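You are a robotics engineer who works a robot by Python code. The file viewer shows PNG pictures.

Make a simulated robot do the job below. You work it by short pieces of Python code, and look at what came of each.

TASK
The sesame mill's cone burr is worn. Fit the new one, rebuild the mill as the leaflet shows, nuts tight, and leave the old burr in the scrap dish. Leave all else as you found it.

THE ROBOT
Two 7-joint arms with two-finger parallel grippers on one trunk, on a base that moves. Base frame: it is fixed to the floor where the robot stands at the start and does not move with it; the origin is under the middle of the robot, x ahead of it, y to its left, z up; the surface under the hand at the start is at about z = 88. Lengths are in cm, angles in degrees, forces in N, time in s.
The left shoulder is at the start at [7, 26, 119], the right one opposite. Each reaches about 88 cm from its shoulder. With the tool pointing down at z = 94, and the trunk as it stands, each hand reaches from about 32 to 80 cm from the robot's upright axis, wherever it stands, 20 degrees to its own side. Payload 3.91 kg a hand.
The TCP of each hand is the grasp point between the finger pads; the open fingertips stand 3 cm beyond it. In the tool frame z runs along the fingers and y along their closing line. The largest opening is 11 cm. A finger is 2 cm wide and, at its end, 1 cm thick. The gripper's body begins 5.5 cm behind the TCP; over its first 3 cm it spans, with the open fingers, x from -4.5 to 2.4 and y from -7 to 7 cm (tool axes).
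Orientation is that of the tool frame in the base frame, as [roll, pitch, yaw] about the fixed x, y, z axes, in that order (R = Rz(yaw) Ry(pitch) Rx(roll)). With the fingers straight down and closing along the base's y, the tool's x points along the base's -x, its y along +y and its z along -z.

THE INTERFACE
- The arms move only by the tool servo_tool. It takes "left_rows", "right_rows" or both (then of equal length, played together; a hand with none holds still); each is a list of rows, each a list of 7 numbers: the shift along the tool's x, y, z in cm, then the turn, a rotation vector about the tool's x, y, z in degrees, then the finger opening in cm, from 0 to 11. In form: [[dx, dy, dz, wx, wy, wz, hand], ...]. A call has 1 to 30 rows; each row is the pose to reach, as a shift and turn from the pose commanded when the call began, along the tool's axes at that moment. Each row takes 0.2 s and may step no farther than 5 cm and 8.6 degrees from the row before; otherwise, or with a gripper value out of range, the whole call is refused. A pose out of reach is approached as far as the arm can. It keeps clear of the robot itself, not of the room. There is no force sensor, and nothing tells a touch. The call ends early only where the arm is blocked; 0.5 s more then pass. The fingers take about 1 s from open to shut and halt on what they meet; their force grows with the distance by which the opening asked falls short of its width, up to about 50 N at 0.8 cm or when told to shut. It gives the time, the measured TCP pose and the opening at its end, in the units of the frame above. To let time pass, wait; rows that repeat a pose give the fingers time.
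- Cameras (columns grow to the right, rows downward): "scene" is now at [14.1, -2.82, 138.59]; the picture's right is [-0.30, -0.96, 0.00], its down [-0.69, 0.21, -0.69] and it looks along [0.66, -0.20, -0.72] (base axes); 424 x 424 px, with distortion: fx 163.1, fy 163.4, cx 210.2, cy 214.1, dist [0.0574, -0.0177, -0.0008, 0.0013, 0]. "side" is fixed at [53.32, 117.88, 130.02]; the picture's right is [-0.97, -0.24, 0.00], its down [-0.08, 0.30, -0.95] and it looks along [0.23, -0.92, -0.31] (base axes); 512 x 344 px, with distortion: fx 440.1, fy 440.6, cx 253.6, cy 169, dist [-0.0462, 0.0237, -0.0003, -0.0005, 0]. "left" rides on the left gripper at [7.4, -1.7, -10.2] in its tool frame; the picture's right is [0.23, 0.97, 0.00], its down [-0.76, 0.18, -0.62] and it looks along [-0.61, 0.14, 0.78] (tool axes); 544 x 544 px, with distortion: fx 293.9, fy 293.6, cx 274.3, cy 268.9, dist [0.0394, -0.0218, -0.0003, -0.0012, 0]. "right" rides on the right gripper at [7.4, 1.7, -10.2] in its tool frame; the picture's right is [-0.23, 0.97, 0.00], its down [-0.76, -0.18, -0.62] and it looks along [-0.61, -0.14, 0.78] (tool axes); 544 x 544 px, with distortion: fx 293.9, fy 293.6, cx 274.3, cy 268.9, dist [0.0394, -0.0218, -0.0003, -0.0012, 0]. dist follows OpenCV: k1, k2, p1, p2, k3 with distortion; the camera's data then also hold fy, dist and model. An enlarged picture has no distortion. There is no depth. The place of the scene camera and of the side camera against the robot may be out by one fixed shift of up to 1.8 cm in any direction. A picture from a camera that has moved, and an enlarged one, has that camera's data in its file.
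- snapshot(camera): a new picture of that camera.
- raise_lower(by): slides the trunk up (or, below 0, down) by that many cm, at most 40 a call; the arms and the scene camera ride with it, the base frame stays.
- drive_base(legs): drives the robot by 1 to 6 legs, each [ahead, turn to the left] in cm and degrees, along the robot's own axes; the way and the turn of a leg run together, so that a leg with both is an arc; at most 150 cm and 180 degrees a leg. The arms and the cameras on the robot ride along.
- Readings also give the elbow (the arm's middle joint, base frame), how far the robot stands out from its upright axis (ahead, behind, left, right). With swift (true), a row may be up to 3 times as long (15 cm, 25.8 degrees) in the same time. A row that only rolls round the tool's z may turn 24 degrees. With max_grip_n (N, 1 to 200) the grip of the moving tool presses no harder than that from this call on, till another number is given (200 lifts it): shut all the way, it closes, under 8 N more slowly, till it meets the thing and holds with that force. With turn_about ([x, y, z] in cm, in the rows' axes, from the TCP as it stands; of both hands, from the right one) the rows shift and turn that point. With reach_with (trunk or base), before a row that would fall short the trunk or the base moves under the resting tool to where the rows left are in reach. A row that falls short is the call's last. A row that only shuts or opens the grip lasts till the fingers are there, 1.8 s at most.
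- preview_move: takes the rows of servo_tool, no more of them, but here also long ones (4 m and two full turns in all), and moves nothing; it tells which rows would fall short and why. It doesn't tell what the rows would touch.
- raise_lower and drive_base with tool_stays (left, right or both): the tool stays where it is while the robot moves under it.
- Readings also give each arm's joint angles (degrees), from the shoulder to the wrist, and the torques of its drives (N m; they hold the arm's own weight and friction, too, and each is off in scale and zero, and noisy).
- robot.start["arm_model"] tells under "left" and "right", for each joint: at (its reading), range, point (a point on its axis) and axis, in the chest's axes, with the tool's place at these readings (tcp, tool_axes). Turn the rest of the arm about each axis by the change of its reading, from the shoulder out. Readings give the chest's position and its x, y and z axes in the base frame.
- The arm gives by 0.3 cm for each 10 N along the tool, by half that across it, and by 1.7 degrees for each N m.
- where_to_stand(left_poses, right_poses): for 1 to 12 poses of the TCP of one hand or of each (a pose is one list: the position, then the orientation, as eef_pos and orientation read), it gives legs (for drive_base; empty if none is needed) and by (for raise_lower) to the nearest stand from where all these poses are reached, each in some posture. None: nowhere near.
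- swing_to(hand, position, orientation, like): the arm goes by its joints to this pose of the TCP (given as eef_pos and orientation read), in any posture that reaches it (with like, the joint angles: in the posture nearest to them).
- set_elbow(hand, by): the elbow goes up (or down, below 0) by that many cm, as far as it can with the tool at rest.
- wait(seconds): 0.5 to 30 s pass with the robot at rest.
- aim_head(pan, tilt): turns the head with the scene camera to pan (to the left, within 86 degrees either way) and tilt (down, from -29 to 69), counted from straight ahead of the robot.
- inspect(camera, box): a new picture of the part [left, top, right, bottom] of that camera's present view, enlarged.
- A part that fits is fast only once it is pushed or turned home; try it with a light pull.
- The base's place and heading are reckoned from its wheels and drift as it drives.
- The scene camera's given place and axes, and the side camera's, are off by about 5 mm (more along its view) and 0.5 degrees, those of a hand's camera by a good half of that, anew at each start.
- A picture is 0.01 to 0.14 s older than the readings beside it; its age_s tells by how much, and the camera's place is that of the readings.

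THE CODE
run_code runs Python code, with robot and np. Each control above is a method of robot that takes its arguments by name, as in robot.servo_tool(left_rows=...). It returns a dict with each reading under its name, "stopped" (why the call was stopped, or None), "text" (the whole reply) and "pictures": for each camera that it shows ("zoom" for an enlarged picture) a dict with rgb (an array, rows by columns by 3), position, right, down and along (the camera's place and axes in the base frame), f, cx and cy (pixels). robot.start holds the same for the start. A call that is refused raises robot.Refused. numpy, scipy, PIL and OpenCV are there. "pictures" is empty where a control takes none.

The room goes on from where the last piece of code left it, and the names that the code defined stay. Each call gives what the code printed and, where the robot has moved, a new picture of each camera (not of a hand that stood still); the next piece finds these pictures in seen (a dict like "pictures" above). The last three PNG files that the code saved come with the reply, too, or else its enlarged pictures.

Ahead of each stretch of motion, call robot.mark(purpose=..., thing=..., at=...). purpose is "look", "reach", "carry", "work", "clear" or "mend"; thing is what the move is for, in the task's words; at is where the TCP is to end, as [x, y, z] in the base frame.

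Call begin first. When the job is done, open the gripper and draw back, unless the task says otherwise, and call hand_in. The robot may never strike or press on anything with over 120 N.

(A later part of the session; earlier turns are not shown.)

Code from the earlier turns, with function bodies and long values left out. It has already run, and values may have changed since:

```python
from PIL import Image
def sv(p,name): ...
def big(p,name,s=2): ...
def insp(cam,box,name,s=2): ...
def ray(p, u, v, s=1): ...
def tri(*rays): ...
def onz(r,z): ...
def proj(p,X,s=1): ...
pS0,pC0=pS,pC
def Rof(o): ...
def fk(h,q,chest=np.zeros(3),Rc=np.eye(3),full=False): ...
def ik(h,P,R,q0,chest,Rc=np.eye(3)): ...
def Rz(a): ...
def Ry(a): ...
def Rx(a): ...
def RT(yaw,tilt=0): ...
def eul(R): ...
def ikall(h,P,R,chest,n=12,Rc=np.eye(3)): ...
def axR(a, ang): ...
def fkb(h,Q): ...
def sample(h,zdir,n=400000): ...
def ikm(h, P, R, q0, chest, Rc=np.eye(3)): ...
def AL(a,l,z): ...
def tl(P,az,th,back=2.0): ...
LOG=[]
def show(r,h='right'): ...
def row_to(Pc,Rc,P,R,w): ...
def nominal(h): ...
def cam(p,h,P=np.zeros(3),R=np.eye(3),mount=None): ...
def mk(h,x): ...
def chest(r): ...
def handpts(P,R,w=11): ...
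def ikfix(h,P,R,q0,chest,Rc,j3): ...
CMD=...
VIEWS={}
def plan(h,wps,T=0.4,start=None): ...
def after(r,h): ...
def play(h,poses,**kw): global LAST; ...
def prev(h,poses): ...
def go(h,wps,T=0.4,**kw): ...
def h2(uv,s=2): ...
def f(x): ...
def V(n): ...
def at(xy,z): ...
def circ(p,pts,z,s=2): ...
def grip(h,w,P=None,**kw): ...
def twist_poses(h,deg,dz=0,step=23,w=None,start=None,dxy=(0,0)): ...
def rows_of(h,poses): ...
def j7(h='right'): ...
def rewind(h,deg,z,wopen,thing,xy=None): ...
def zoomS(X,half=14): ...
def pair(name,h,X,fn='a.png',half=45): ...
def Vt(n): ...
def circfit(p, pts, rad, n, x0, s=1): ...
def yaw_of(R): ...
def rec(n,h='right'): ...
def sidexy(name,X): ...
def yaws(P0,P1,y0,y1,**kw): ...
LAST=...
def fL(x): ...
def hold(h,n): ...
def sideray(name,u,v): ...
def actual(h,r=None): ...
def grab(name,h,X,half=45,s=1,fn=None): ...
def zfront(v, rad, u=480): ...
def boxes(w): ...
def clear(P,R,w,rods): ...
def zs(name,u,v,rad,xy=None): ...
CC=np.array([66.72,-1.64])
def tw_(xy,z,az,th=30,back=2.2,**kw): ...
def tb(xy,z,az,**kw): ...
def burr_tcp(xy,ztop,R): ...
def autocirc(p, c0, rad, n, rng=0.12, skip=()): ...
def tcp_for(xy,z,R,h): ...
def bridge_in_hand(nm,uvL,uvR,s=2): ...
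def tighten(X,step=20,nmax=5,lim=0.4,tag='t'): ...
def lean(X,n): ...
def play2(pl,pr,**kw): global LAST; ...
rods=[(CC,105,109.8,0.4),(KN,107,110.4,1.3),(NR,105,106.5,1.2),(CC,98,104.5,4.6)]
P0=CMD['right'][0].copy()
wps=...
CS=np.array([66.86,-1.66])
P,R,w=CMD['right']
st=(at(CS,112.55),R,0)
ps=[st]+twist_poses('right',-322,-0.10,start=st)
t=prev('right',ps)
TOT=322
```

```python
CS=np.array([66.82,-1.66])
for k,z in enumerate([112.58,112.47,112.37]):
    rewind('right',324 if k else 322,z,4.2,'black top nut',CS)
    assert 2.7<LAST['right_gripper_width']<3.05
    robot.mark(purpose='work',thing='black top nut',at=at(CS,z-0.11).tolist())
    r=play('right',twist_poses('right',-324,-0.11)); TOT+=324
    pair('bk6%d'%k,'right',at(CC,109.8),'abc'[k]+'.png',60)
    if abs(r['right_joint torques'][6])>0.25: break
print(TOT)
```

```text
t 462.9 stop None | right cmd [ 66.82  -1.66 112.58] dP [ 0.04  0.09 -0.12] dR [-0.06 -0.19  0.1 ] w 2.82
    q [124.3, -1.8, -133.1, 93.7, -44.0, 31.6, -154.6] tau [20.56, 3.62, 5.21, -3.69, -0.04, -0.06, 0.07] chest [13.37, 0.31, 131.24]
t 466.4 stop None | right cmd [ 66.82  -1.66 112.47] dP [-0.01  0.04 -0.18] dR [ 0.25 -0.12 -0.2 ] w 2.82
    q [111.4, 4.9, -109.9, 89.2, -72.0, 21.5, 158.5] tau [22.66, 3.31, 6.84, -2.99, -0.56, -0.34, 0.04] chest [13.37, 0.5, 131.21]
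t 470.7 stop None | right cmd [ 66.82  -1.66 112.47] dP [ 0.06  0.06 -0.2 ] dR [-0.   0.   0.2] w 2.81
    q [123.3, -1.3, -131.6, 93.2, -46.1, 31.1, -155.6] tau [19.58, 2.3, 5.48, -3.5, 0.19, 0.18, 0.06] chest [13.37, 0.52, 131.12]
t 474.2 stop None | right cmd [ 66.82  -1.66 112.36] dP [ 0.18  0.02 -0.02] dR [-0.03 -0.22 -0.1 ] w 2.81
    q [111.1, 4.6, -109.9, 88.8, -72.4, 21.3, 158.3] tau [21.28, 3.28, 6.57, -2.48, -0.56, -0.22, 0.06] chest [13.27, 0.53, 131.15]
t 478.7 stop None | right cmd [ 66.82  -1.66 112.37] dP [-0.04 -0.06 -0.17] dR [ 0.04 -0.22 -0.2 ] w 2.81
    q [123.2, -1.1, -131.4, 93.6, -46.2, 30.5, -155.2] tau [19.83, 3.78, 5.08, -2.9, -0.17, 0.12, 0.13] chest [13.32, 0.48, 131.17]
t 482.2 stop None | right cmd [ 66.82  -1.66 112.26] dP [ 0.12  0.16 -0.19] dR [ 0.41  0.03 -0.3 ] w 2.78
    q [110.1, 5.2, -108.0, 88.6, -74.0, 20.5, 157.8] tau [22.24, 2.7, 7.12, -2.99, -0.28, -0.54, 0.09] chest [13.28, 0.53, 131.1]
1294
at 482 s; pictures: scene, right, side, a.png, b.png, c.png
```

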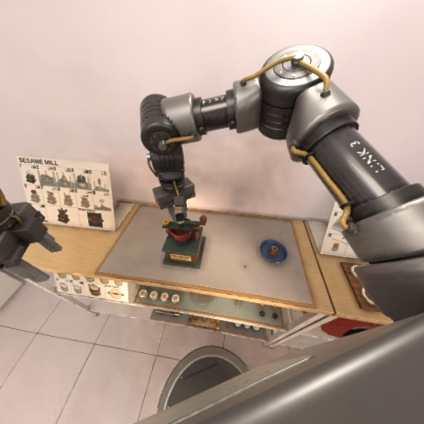

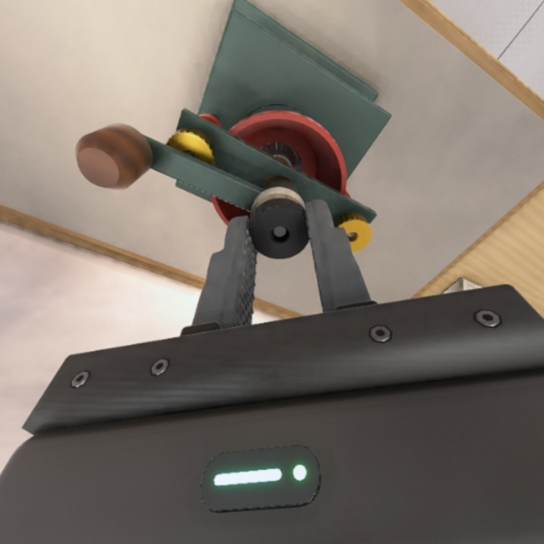

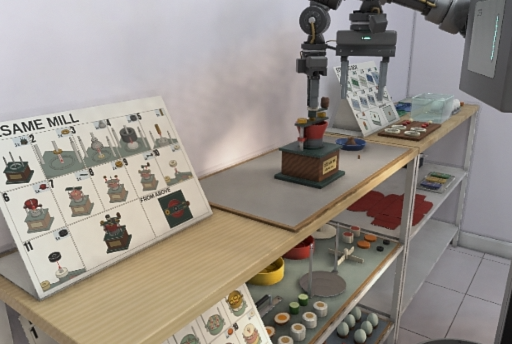

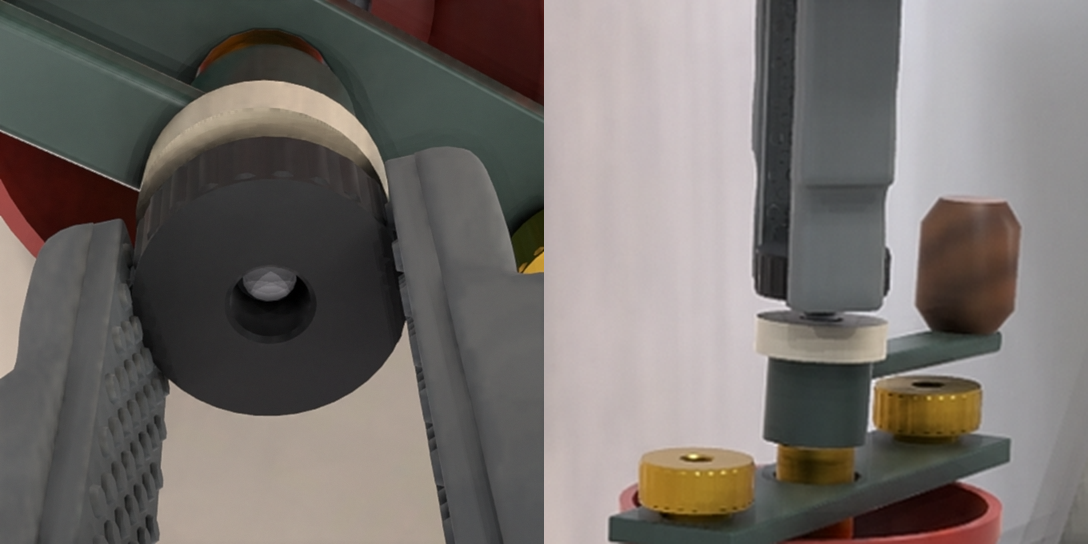

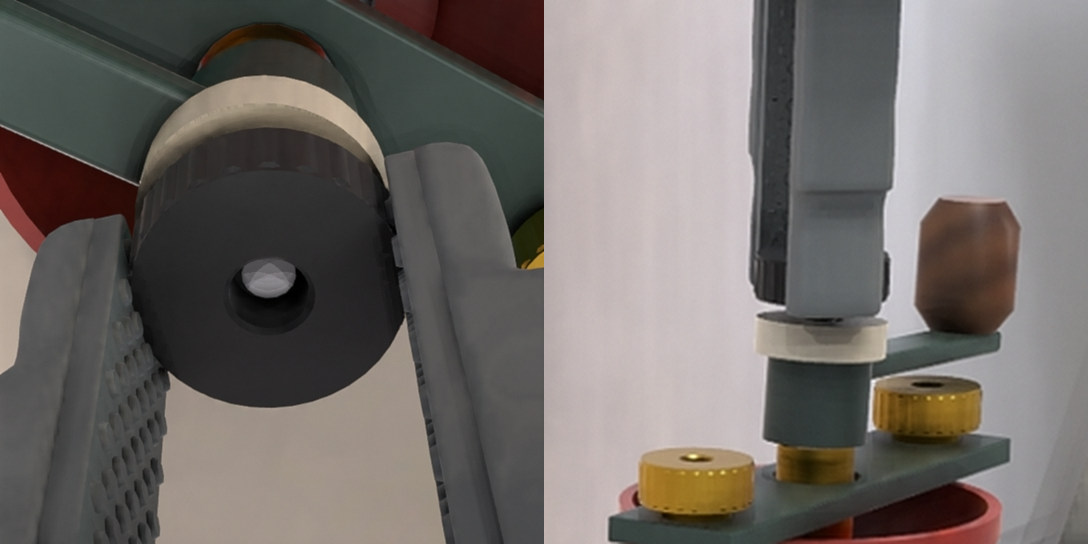

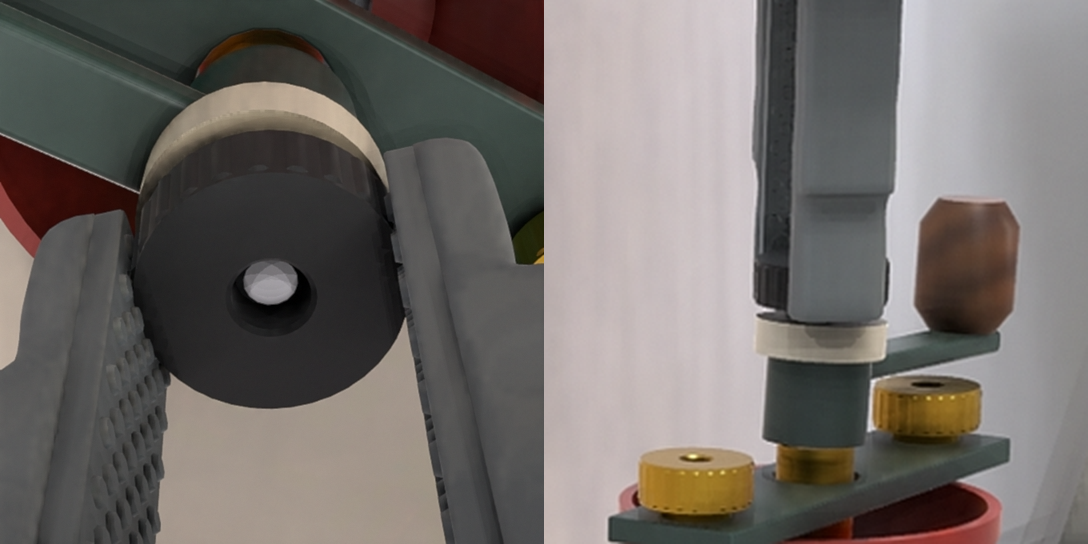

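```python
rewind('right',324,112.42,4.2,'black top nut',CS)
assert 2.7<LAST['right_gripper_width']<3.05
robot.mark(purpose='work',thing='black top nut',at=at(CS,112.37).tolist())
r=play('right',twist_poses('right',-190,-0.05)); TOT+=190
pair('bk7','right',at(CC,109.8),'a.png',60)
print(TOT)
```

```text
t 486.7 stop None | right cmd [ 66.82  -1.66 112.42] dP [ 0.11  0.02 -0.14] dR [-0.06 -0.19  0.1 ] w 2.77
    q [124.1, -2.0, -133.4, 93.5, -43.8, 31.4, -154.6] tau [19.39, 2.16, 5.56, -3.07, 0.19, 0.46, 0.02] chest [13.34, 0.43, 131.3]
t 489.2 stop None | right cmd [ 66.82  -1.66 112.37] dP [ 0.14  0.05 -0.11] dR [0.04 0.09 0.6 ] w 2.87
    q [112.1, 4.3, -111.4, 89.1, -70.8, 22.5, 24.0] tau [21.49, 1.96, 7.44, -3.16, 0.39, -0.32, 0.54] chest [13.33, 0.42, 131.03]
1484
at 489 s; pictures: scene, right, side, a.png
```

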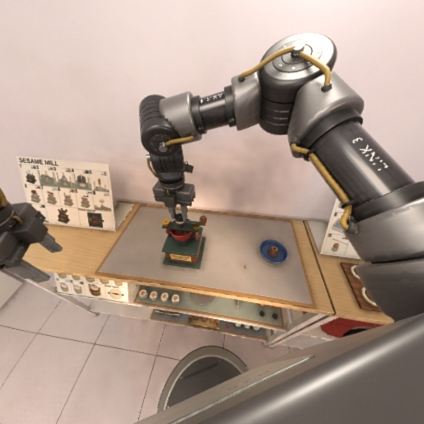

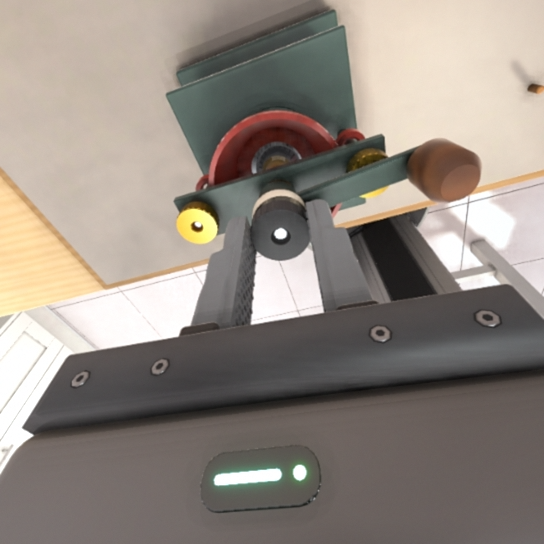

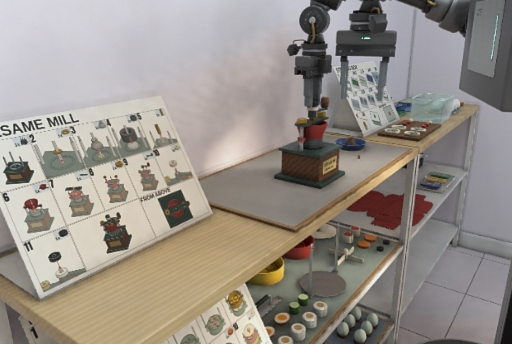

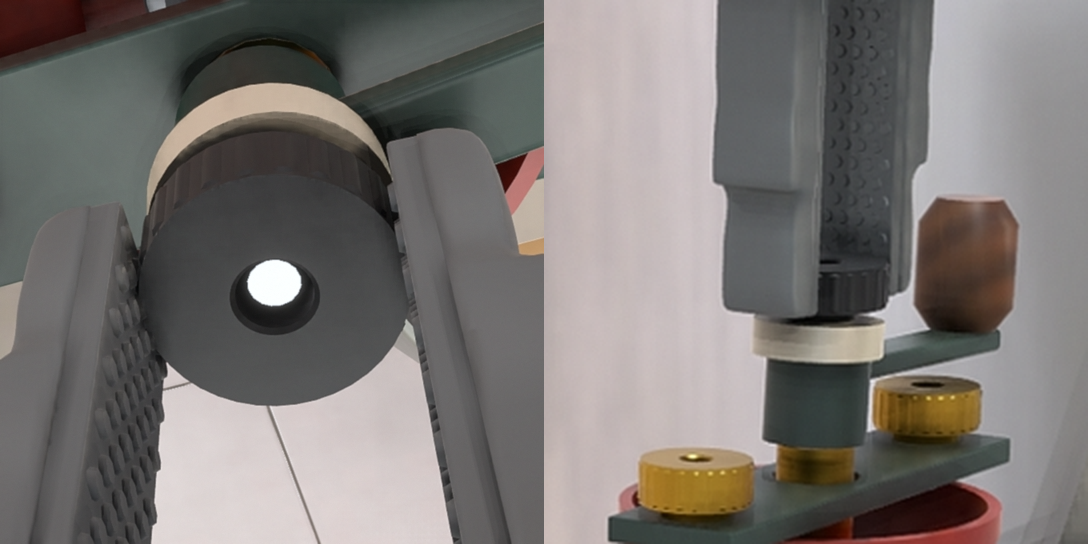

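```python
for l in LOG[:32]:
    print(l['t'],l['right_eef_pos'],l['right_orientation'],l['right_gripper_width'],l['right_joint angles'][6],l['right_joint torques'][6])
for n in ['b1','b2','b3','b4']:
    print(n,VIEWS[n]['P'],round(yaw_of(VIEWS[n]['R'])),VIEWS[n]['f'])
Image.fromarray(np.hstack([np.asarray(VIEWS[n]['rgb']) for n in ['b1','b2','b3']])).save('a.png')
q=robot.inspect(camera='side',box=[285,92,345,152])['pictures']['zoom']
Image.fromarray(np.hstack([np.asarray(pS0['rgb']),np.asarray(q['rgb'])])).resize((int(np.asarray(q['rgb']).shape[1]*4),int(np.asarray(q['rgb']).shape[0]*2)),Image.LANCZOS).save('b.png')
```

```text
2.1 [38.62, -41.11, 120.46] [-179.9, -0.1, 179.9] 11.01 151.2 0.02
4.1 [53.94, -38.43, 120.54] [180.0, 0.1, -176.9] 11.01 151.2 0.08
8.4 [56.26, -10.67, 122.74] [129.4, 3.0, -154.6] 11.01 156.2 0.09
11.5 [66.82, -0.39, 116.79] [179.9, -0.1, -150.1] 5.5 148.0 0.05
13.3 [66.64, -1.64, 112.32] [180.0, -0.2, -165.8] 4.42 164.3 -0.01
14.5 [66.59, -1.68, 112.33] [180.0, -0.2, -165.8] 2.86 164.4 0.01
15.6 [66.6, -1.7, 112.34] [-179.8, -0.1, -148.3] 2.86 148.1 -0.16
18.9 [66.71, -1.54, 112.44] [180.0, 0.0, 158.3] 2.86 -150.7 0.02
23.9 [66.61, -1.64, 112.36] [-180.0, 0.0, -160.2] 2.83 157.6 0.03
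27.3 [66.67, -1.55, 112.41] [-179.8, 0.0, 157.9] 2.83 -149.6 0.03
32.7 [66.71, -1.64, 112.62] [179.8, -0.1, -162.2] 2.82 160.0 0.05
36.4 [66.74, -1.59, 112.72] [-179.8, -0.1, 163.0] 2.81 -155.6 0.03
41.4 [66.56, -1.55, 112.65] [-179.9, 0.0, -162.0] 2.78 159.4 -0.01
45.0 [66.63, -1.49, 112.81] [-179.9, 0.0, 163.1] 2.78 -154.8 -0.03
50.0 [66.68, -1.67, 112.81] [-179.9, -0.1, -161.9] 2.79 159.8 -0.01
53.7 [66.71, -1.58, 113.22] [179.8, -0.1, 163.0] 2.79 -153.9 0.01
57.1 [52.05, -11.44, 92.47] [-179.8, 0.1, 160.0] 2.78 -143.2 -0.02
57.6 [52.06, -11.44, 92.45] [-179.7, 0.1, 160.0] 4.23 -143.3 0.04
61.1 [66.52, -1.63, 111.33] [-179.7, 0.0, 160.0] 4.23 -157.2 0.09
62.3 [66.64, -1.59, 111.22] [-179.7, 0.0, 160.0] 2.86 -157.5 0.04
66.0 [56.44, -13.36, 91.97] [-179.7, 0.1, 155.9] 2.87 -149.4 0.04
66.8 [56.34, -13.2, 91.98] [179.8, 0.0, 155.8] 3.99 -149.5 0.06
71.1 [56.25, -20.81, 116.99] [-179.8, 0.2, -144.1] 3.99 149.4 -0.06
76.1 [56.29, -20.77, 117.0] [-180.0, 0.2, -143.9] 3.99 149.1 0.08
79.1 [56.3, -20.81, 116.99] [-180.0, 0.2, -143.9] 3.99 149.2 0.05
81.3 [56.29, -20.85, 116.9] [-180.0, 0.2, -143.9] 3.99 149.1 0.05
84.9 [56.26, -20.82, 116.92] [-180.0, 0.2, -143.9] 3.99 149.1 0.01
87.1 [64.56, -6.57, 110.98] [179.8, -0.1, -164.0] 3.78 165.8 0.03
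88.9 [64.86, -6.48, 108.57] [179.7, -0.1, -164.0] 2.39 165.6 0.05
92.8 [64.77, -6.58, 108.54] [180.0, 0.2, 164.1] 2.39 -156.5 0.04
97.5 [64.62, -6.61, 108.54] [-179.9, -0.1, -162.1] 2.36 162.1 -0.02
101.2 [64.73, -6.63, 108.6] [-180.0, 0.2, 164.0] 2.36 -156.8 0.07
b1 [ 66.6  -0.6 117. ] 30 1177.7
b2 [ 66.59  -1.77 112.35] 14 1178.4
b3 [ 66.59  -1.7  112.35] 32 1178.4
b4 [ 66.59  -1.7  112.55] -22 1178.4
at 489 s; pictures: a.png
```

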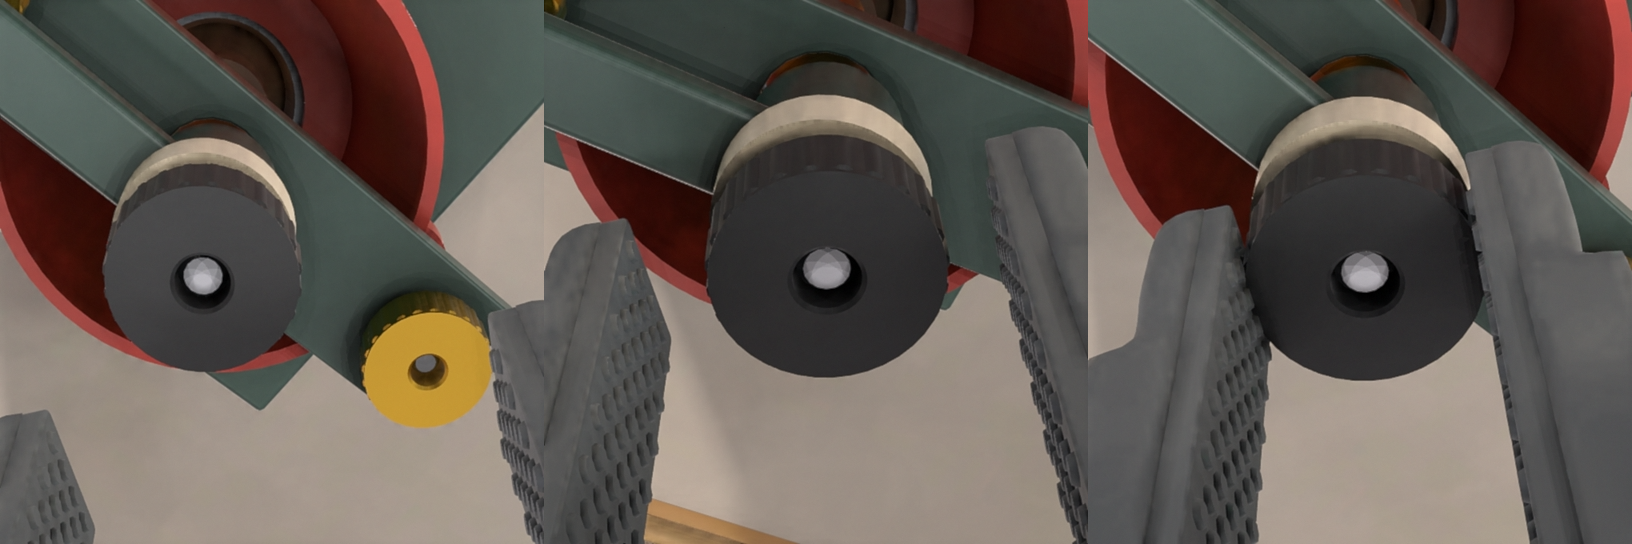

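```python
def cropz(p,u,v,h,out=600):
    im=Image.fromarray(np.asarray(p['rgb']).astype('uint8')).crop((int(u-h),int(v-h),int(u+h),int(v+h))).resize((out,out),Image.LANCZOS)
    a=np.asarray(im).astype(float); return (255*(a/255)**0.6).astype('uint8')
print(VIEWS['bk7']['f'])
k=VIEWS['bk7']['f']/VIEWS['b2']['f']
Image.fromarray(np.hstack([cropz(VIEWS['b2'],828-544,279,53),cropz(VIEWS['bk62'],270,296,60),cropz(VIEWS['bk7'],275,296,60)])).save('a.png')
print(np.asarray(pS0['rgb']).shape,np.asarray(q['rgb']).shape)
A_=np.asarray(pS0['rgb']); B_=np.asarray(q['rgb'])
im=Image.fromarray(np.hstack([A_,B_]).astype('uint8')); im=im.resize((int(im.width*1.5),int(im.height*1.5)),Image.LANCZOS); im.save('b.png')
```

```text
1334.3
(346, 512, 3) (346, 512, 3)
at 489 s; pictures: a.png, b.png
```

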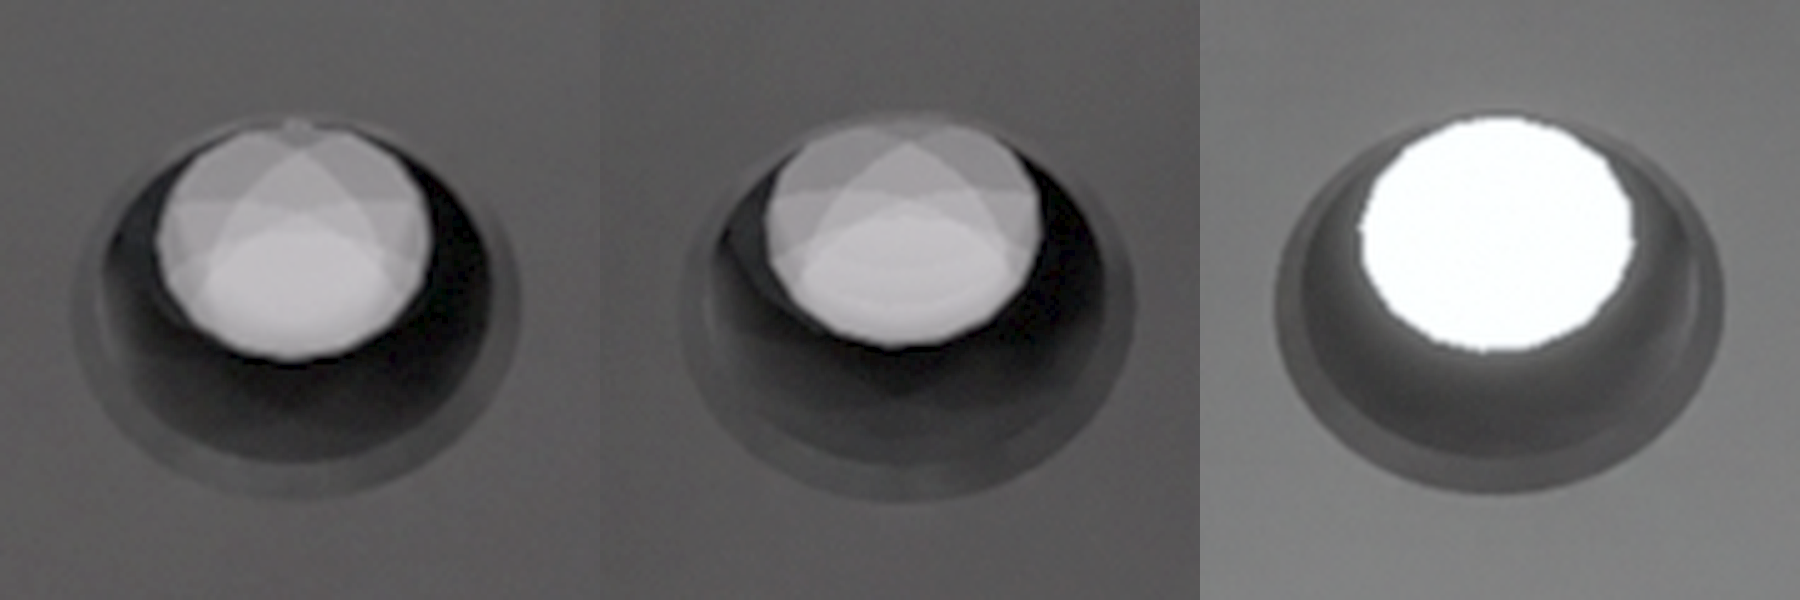

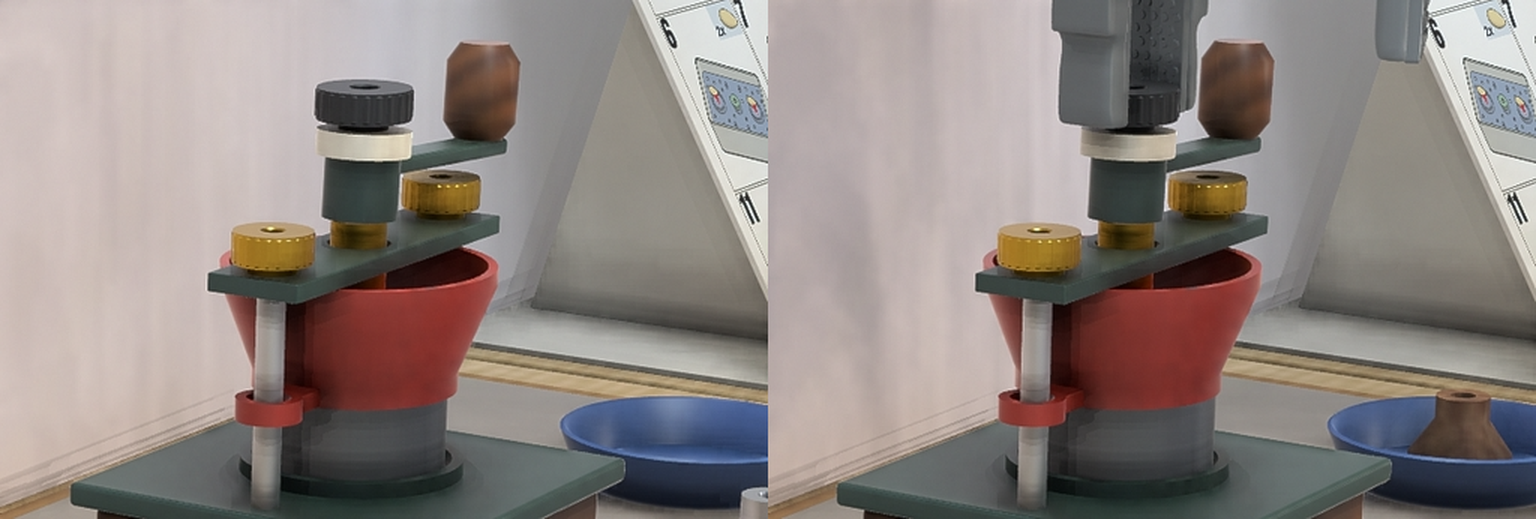

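```python
robot.mark(purpose='work',thing='black top nut',at=at(CS,112.37).tolist())
r=play('right',twist_poses('right',-30,0,step=10)); TOT+=30
pair('bk8','right',at(CC,109.8),'a.png',60)
print(TOT)
```

```text
t 490.3 stop None | right cmd [ 66.82  -1.66 112.37] dP [-0.01 -0.03 -0.16] dR [-0.17  0.25  0.9 ] w 2.84
    q [112.6, 4.2, -112.4, 89.2, -69.8, 23.0, 54.0] tau [21.8, 1.57, 8.01, -3.54, 0.23, 0.06, 0.74] chest [13.33, 0.38, 131.08]
1514
at 490 s; pictures: scene, right, side, a.png
```

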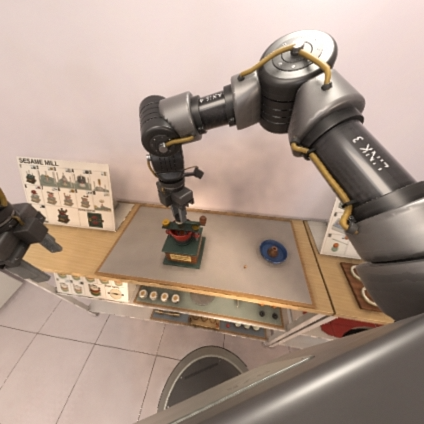

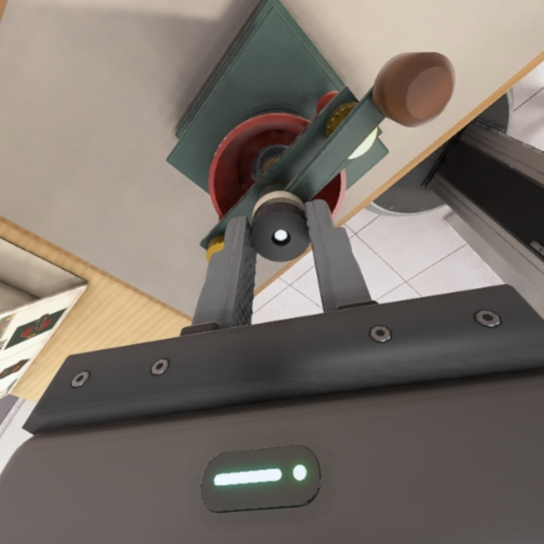

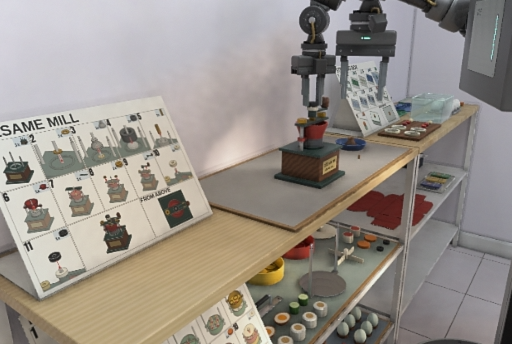

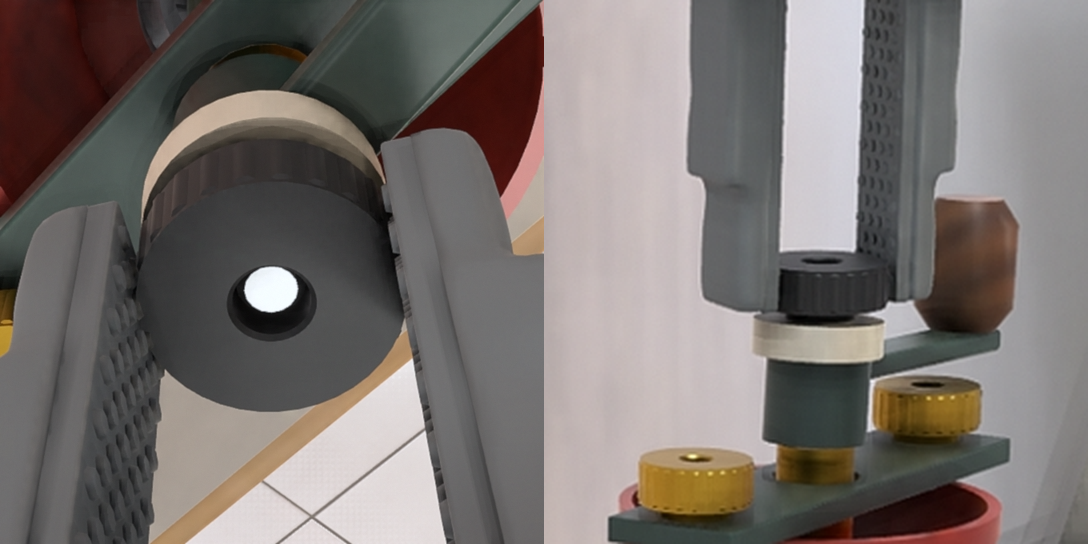

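```python
P0=CMD['right'][0].copy(); REST_R=np.array([52.0,-26.0,119.0])
robot.mark(purpose='clear',thing='black top nut',at=REST_R.tolist())
grip('right',4.6)
go('right',[dict(P=at(P0[:2],115.0),v=10),dict(P=at(P0[:2]+[-1.5,-1.5],117.5),v=16),dict(P=REST_R,w=6,v=22)])
q=robot.inspect(camera='side',box=[285,92,345,152])['pictures']['zoom']
im=Image.fromarray(np.hstack([np.asarray(pS0['rgb']),np.asarray(q['rgb'])]).astype('uint8')); im.resize((int(im.width*1.5),int(im.height*1.5)),Image.LANCZOS).save('a.png')
s=robot.inspect(camera='scene',box=[140,190,310,310])['pictures']['zoom']; big(s,'b.png',2)
s2=robot.inspect(camera='side',box=[0,85,220,300])['pictures']['zoom']; big(s2,'c.png',2.5)
```

```text
t 491.7 stop None | right cmd [ 66.82  -1.66 112.37] dP [-0.02 -0.01 -0.11] dR [ 0.25  0.16 -0.2 ] w 4.6
    q [112.4, 4.7, -112.0, 89.7, -69.7, 22.6, 55.2] tau [20.75, 2.24, 7.14, -2.04, -0.19, 0.01, 0.04] chest [13.35, 0.43, 131.07]
preview: every row is in reach
t 494.6 stop None | right cmd [ 52. -26. 119.] dP [ 0.1   0.16 -0.13] dR [-0.03 -0.14 -0.2 ] w 5.94
    q [133.2, 45.1, -114.3, 139.4, -72.4, 24.9, 62.1] tau [12.57, -6.46, 5.91, -2.56, -0.22, 0.17, 0.08] chest [13.34, 0.4, 131.17]
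at 495 s; pictures: scene, right, side, a.png, b.png, c.png
```

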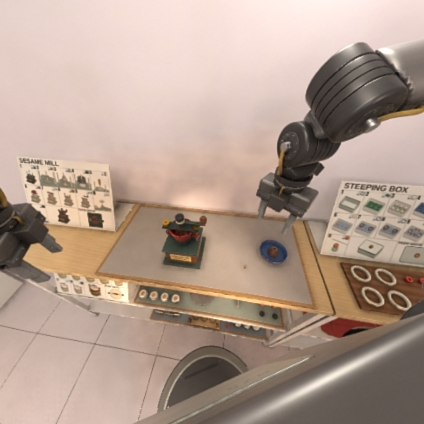

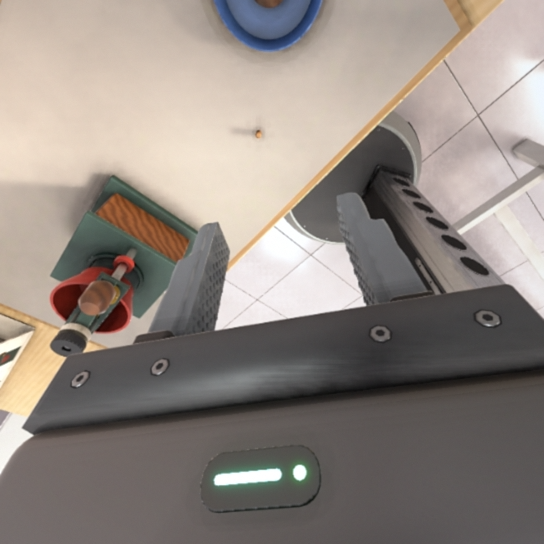

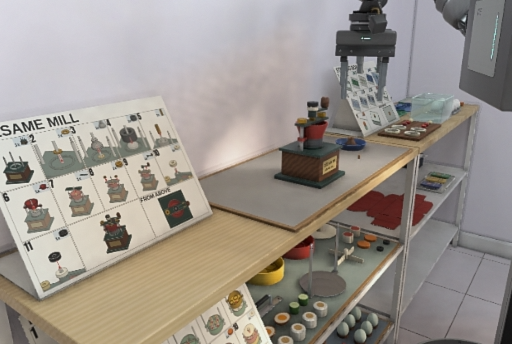

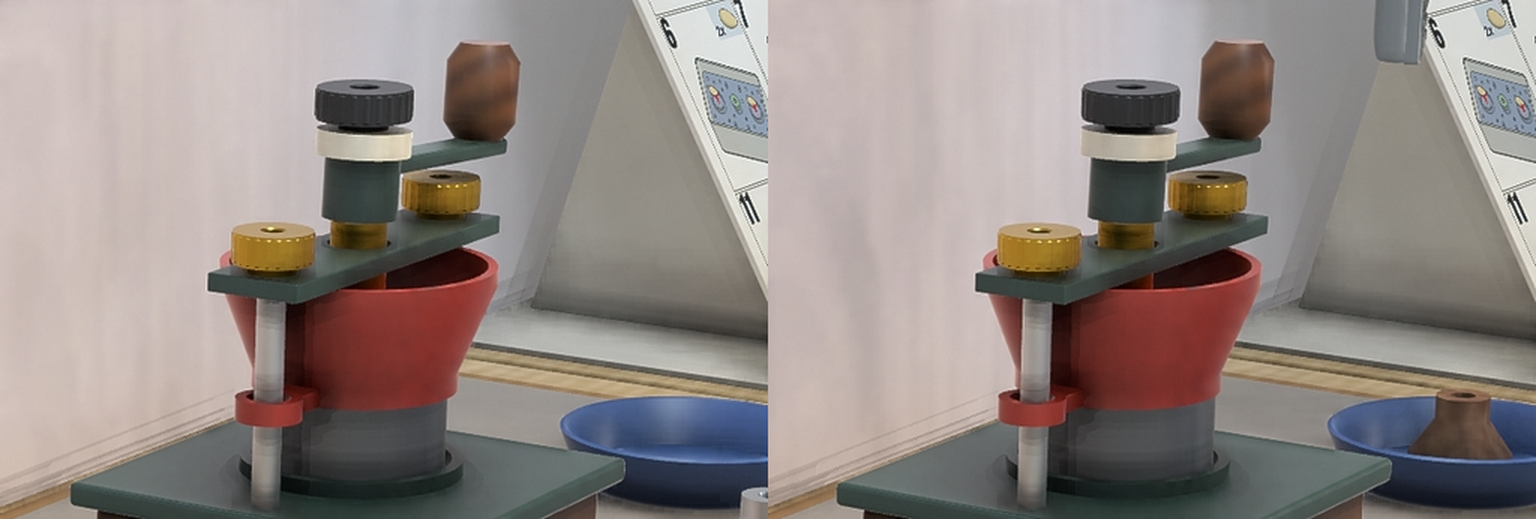

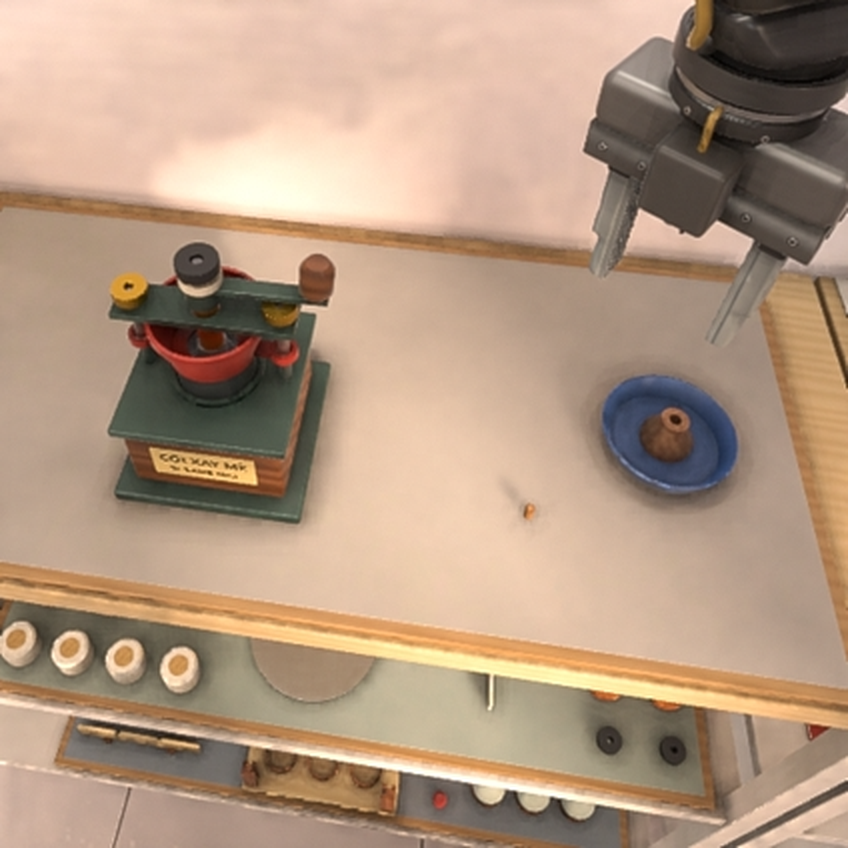

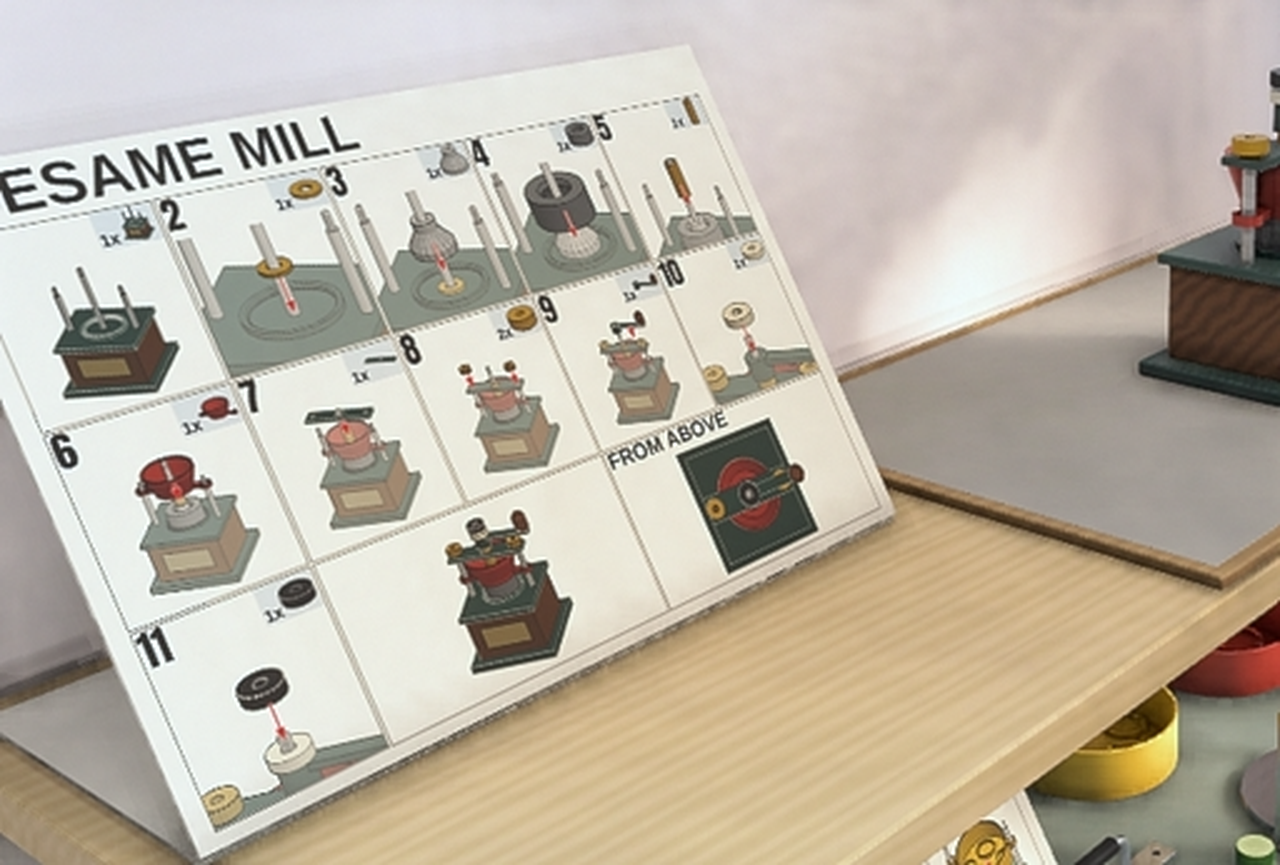

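```python
a=np.asarray(robot.start['pictures']['side']['rgb']); b=np.asarray(robot.snapshot(camera='side')['pictures']['side']['rgb'])
im=Image.fromarray(np.hstack([a,b]).astype('uint8')); im.resize((int(im.width*1.7),int(im.height*1.7)),Image.LANCZOS).save('a.png')
print(LAST['left_gripper_width'],LAST['right_gripper_width'],LAST['left_eef_pos'],LAST['right_eef_pos'])
```

```text
5.97 5.94 [53.7, 27.02, 118.66] [52.1, -25.84, 118.87]
at 495 s; pictures: a.png
```

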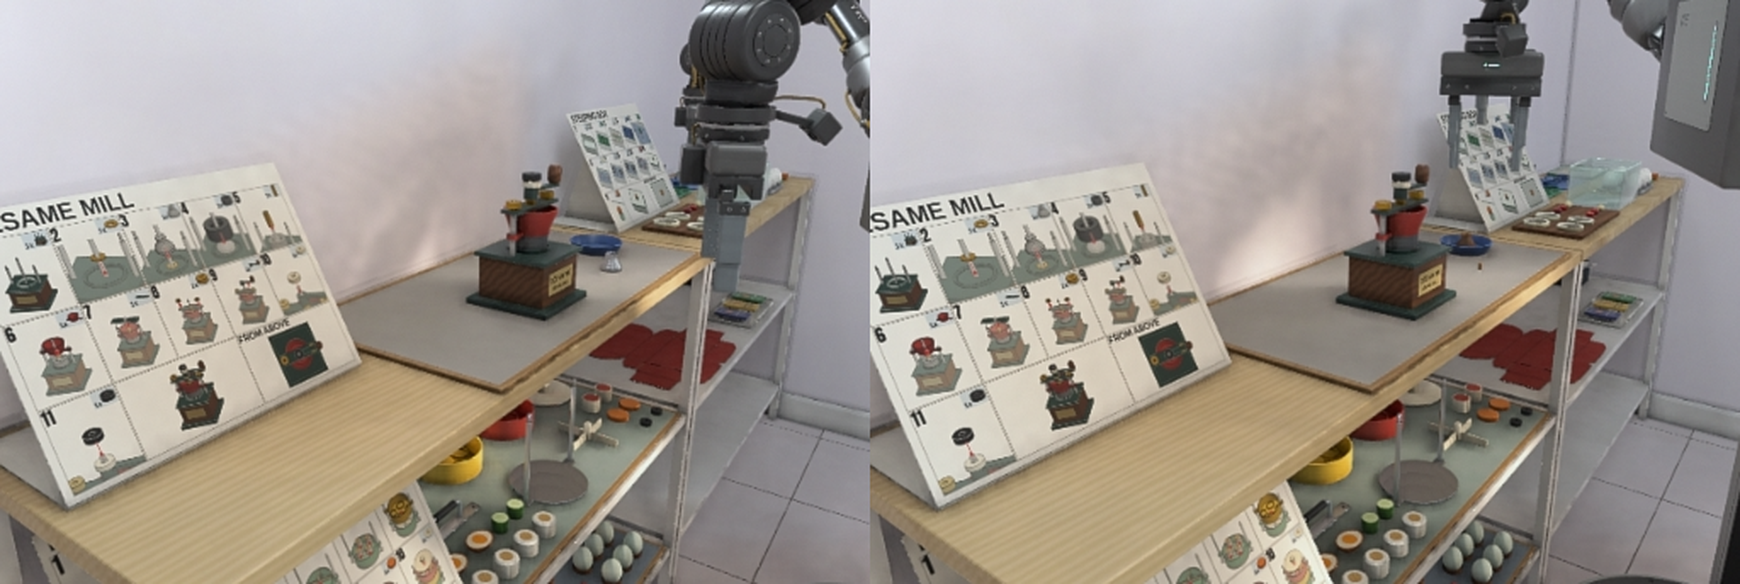

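Request:
hand_in()

```text
Handed in.
```

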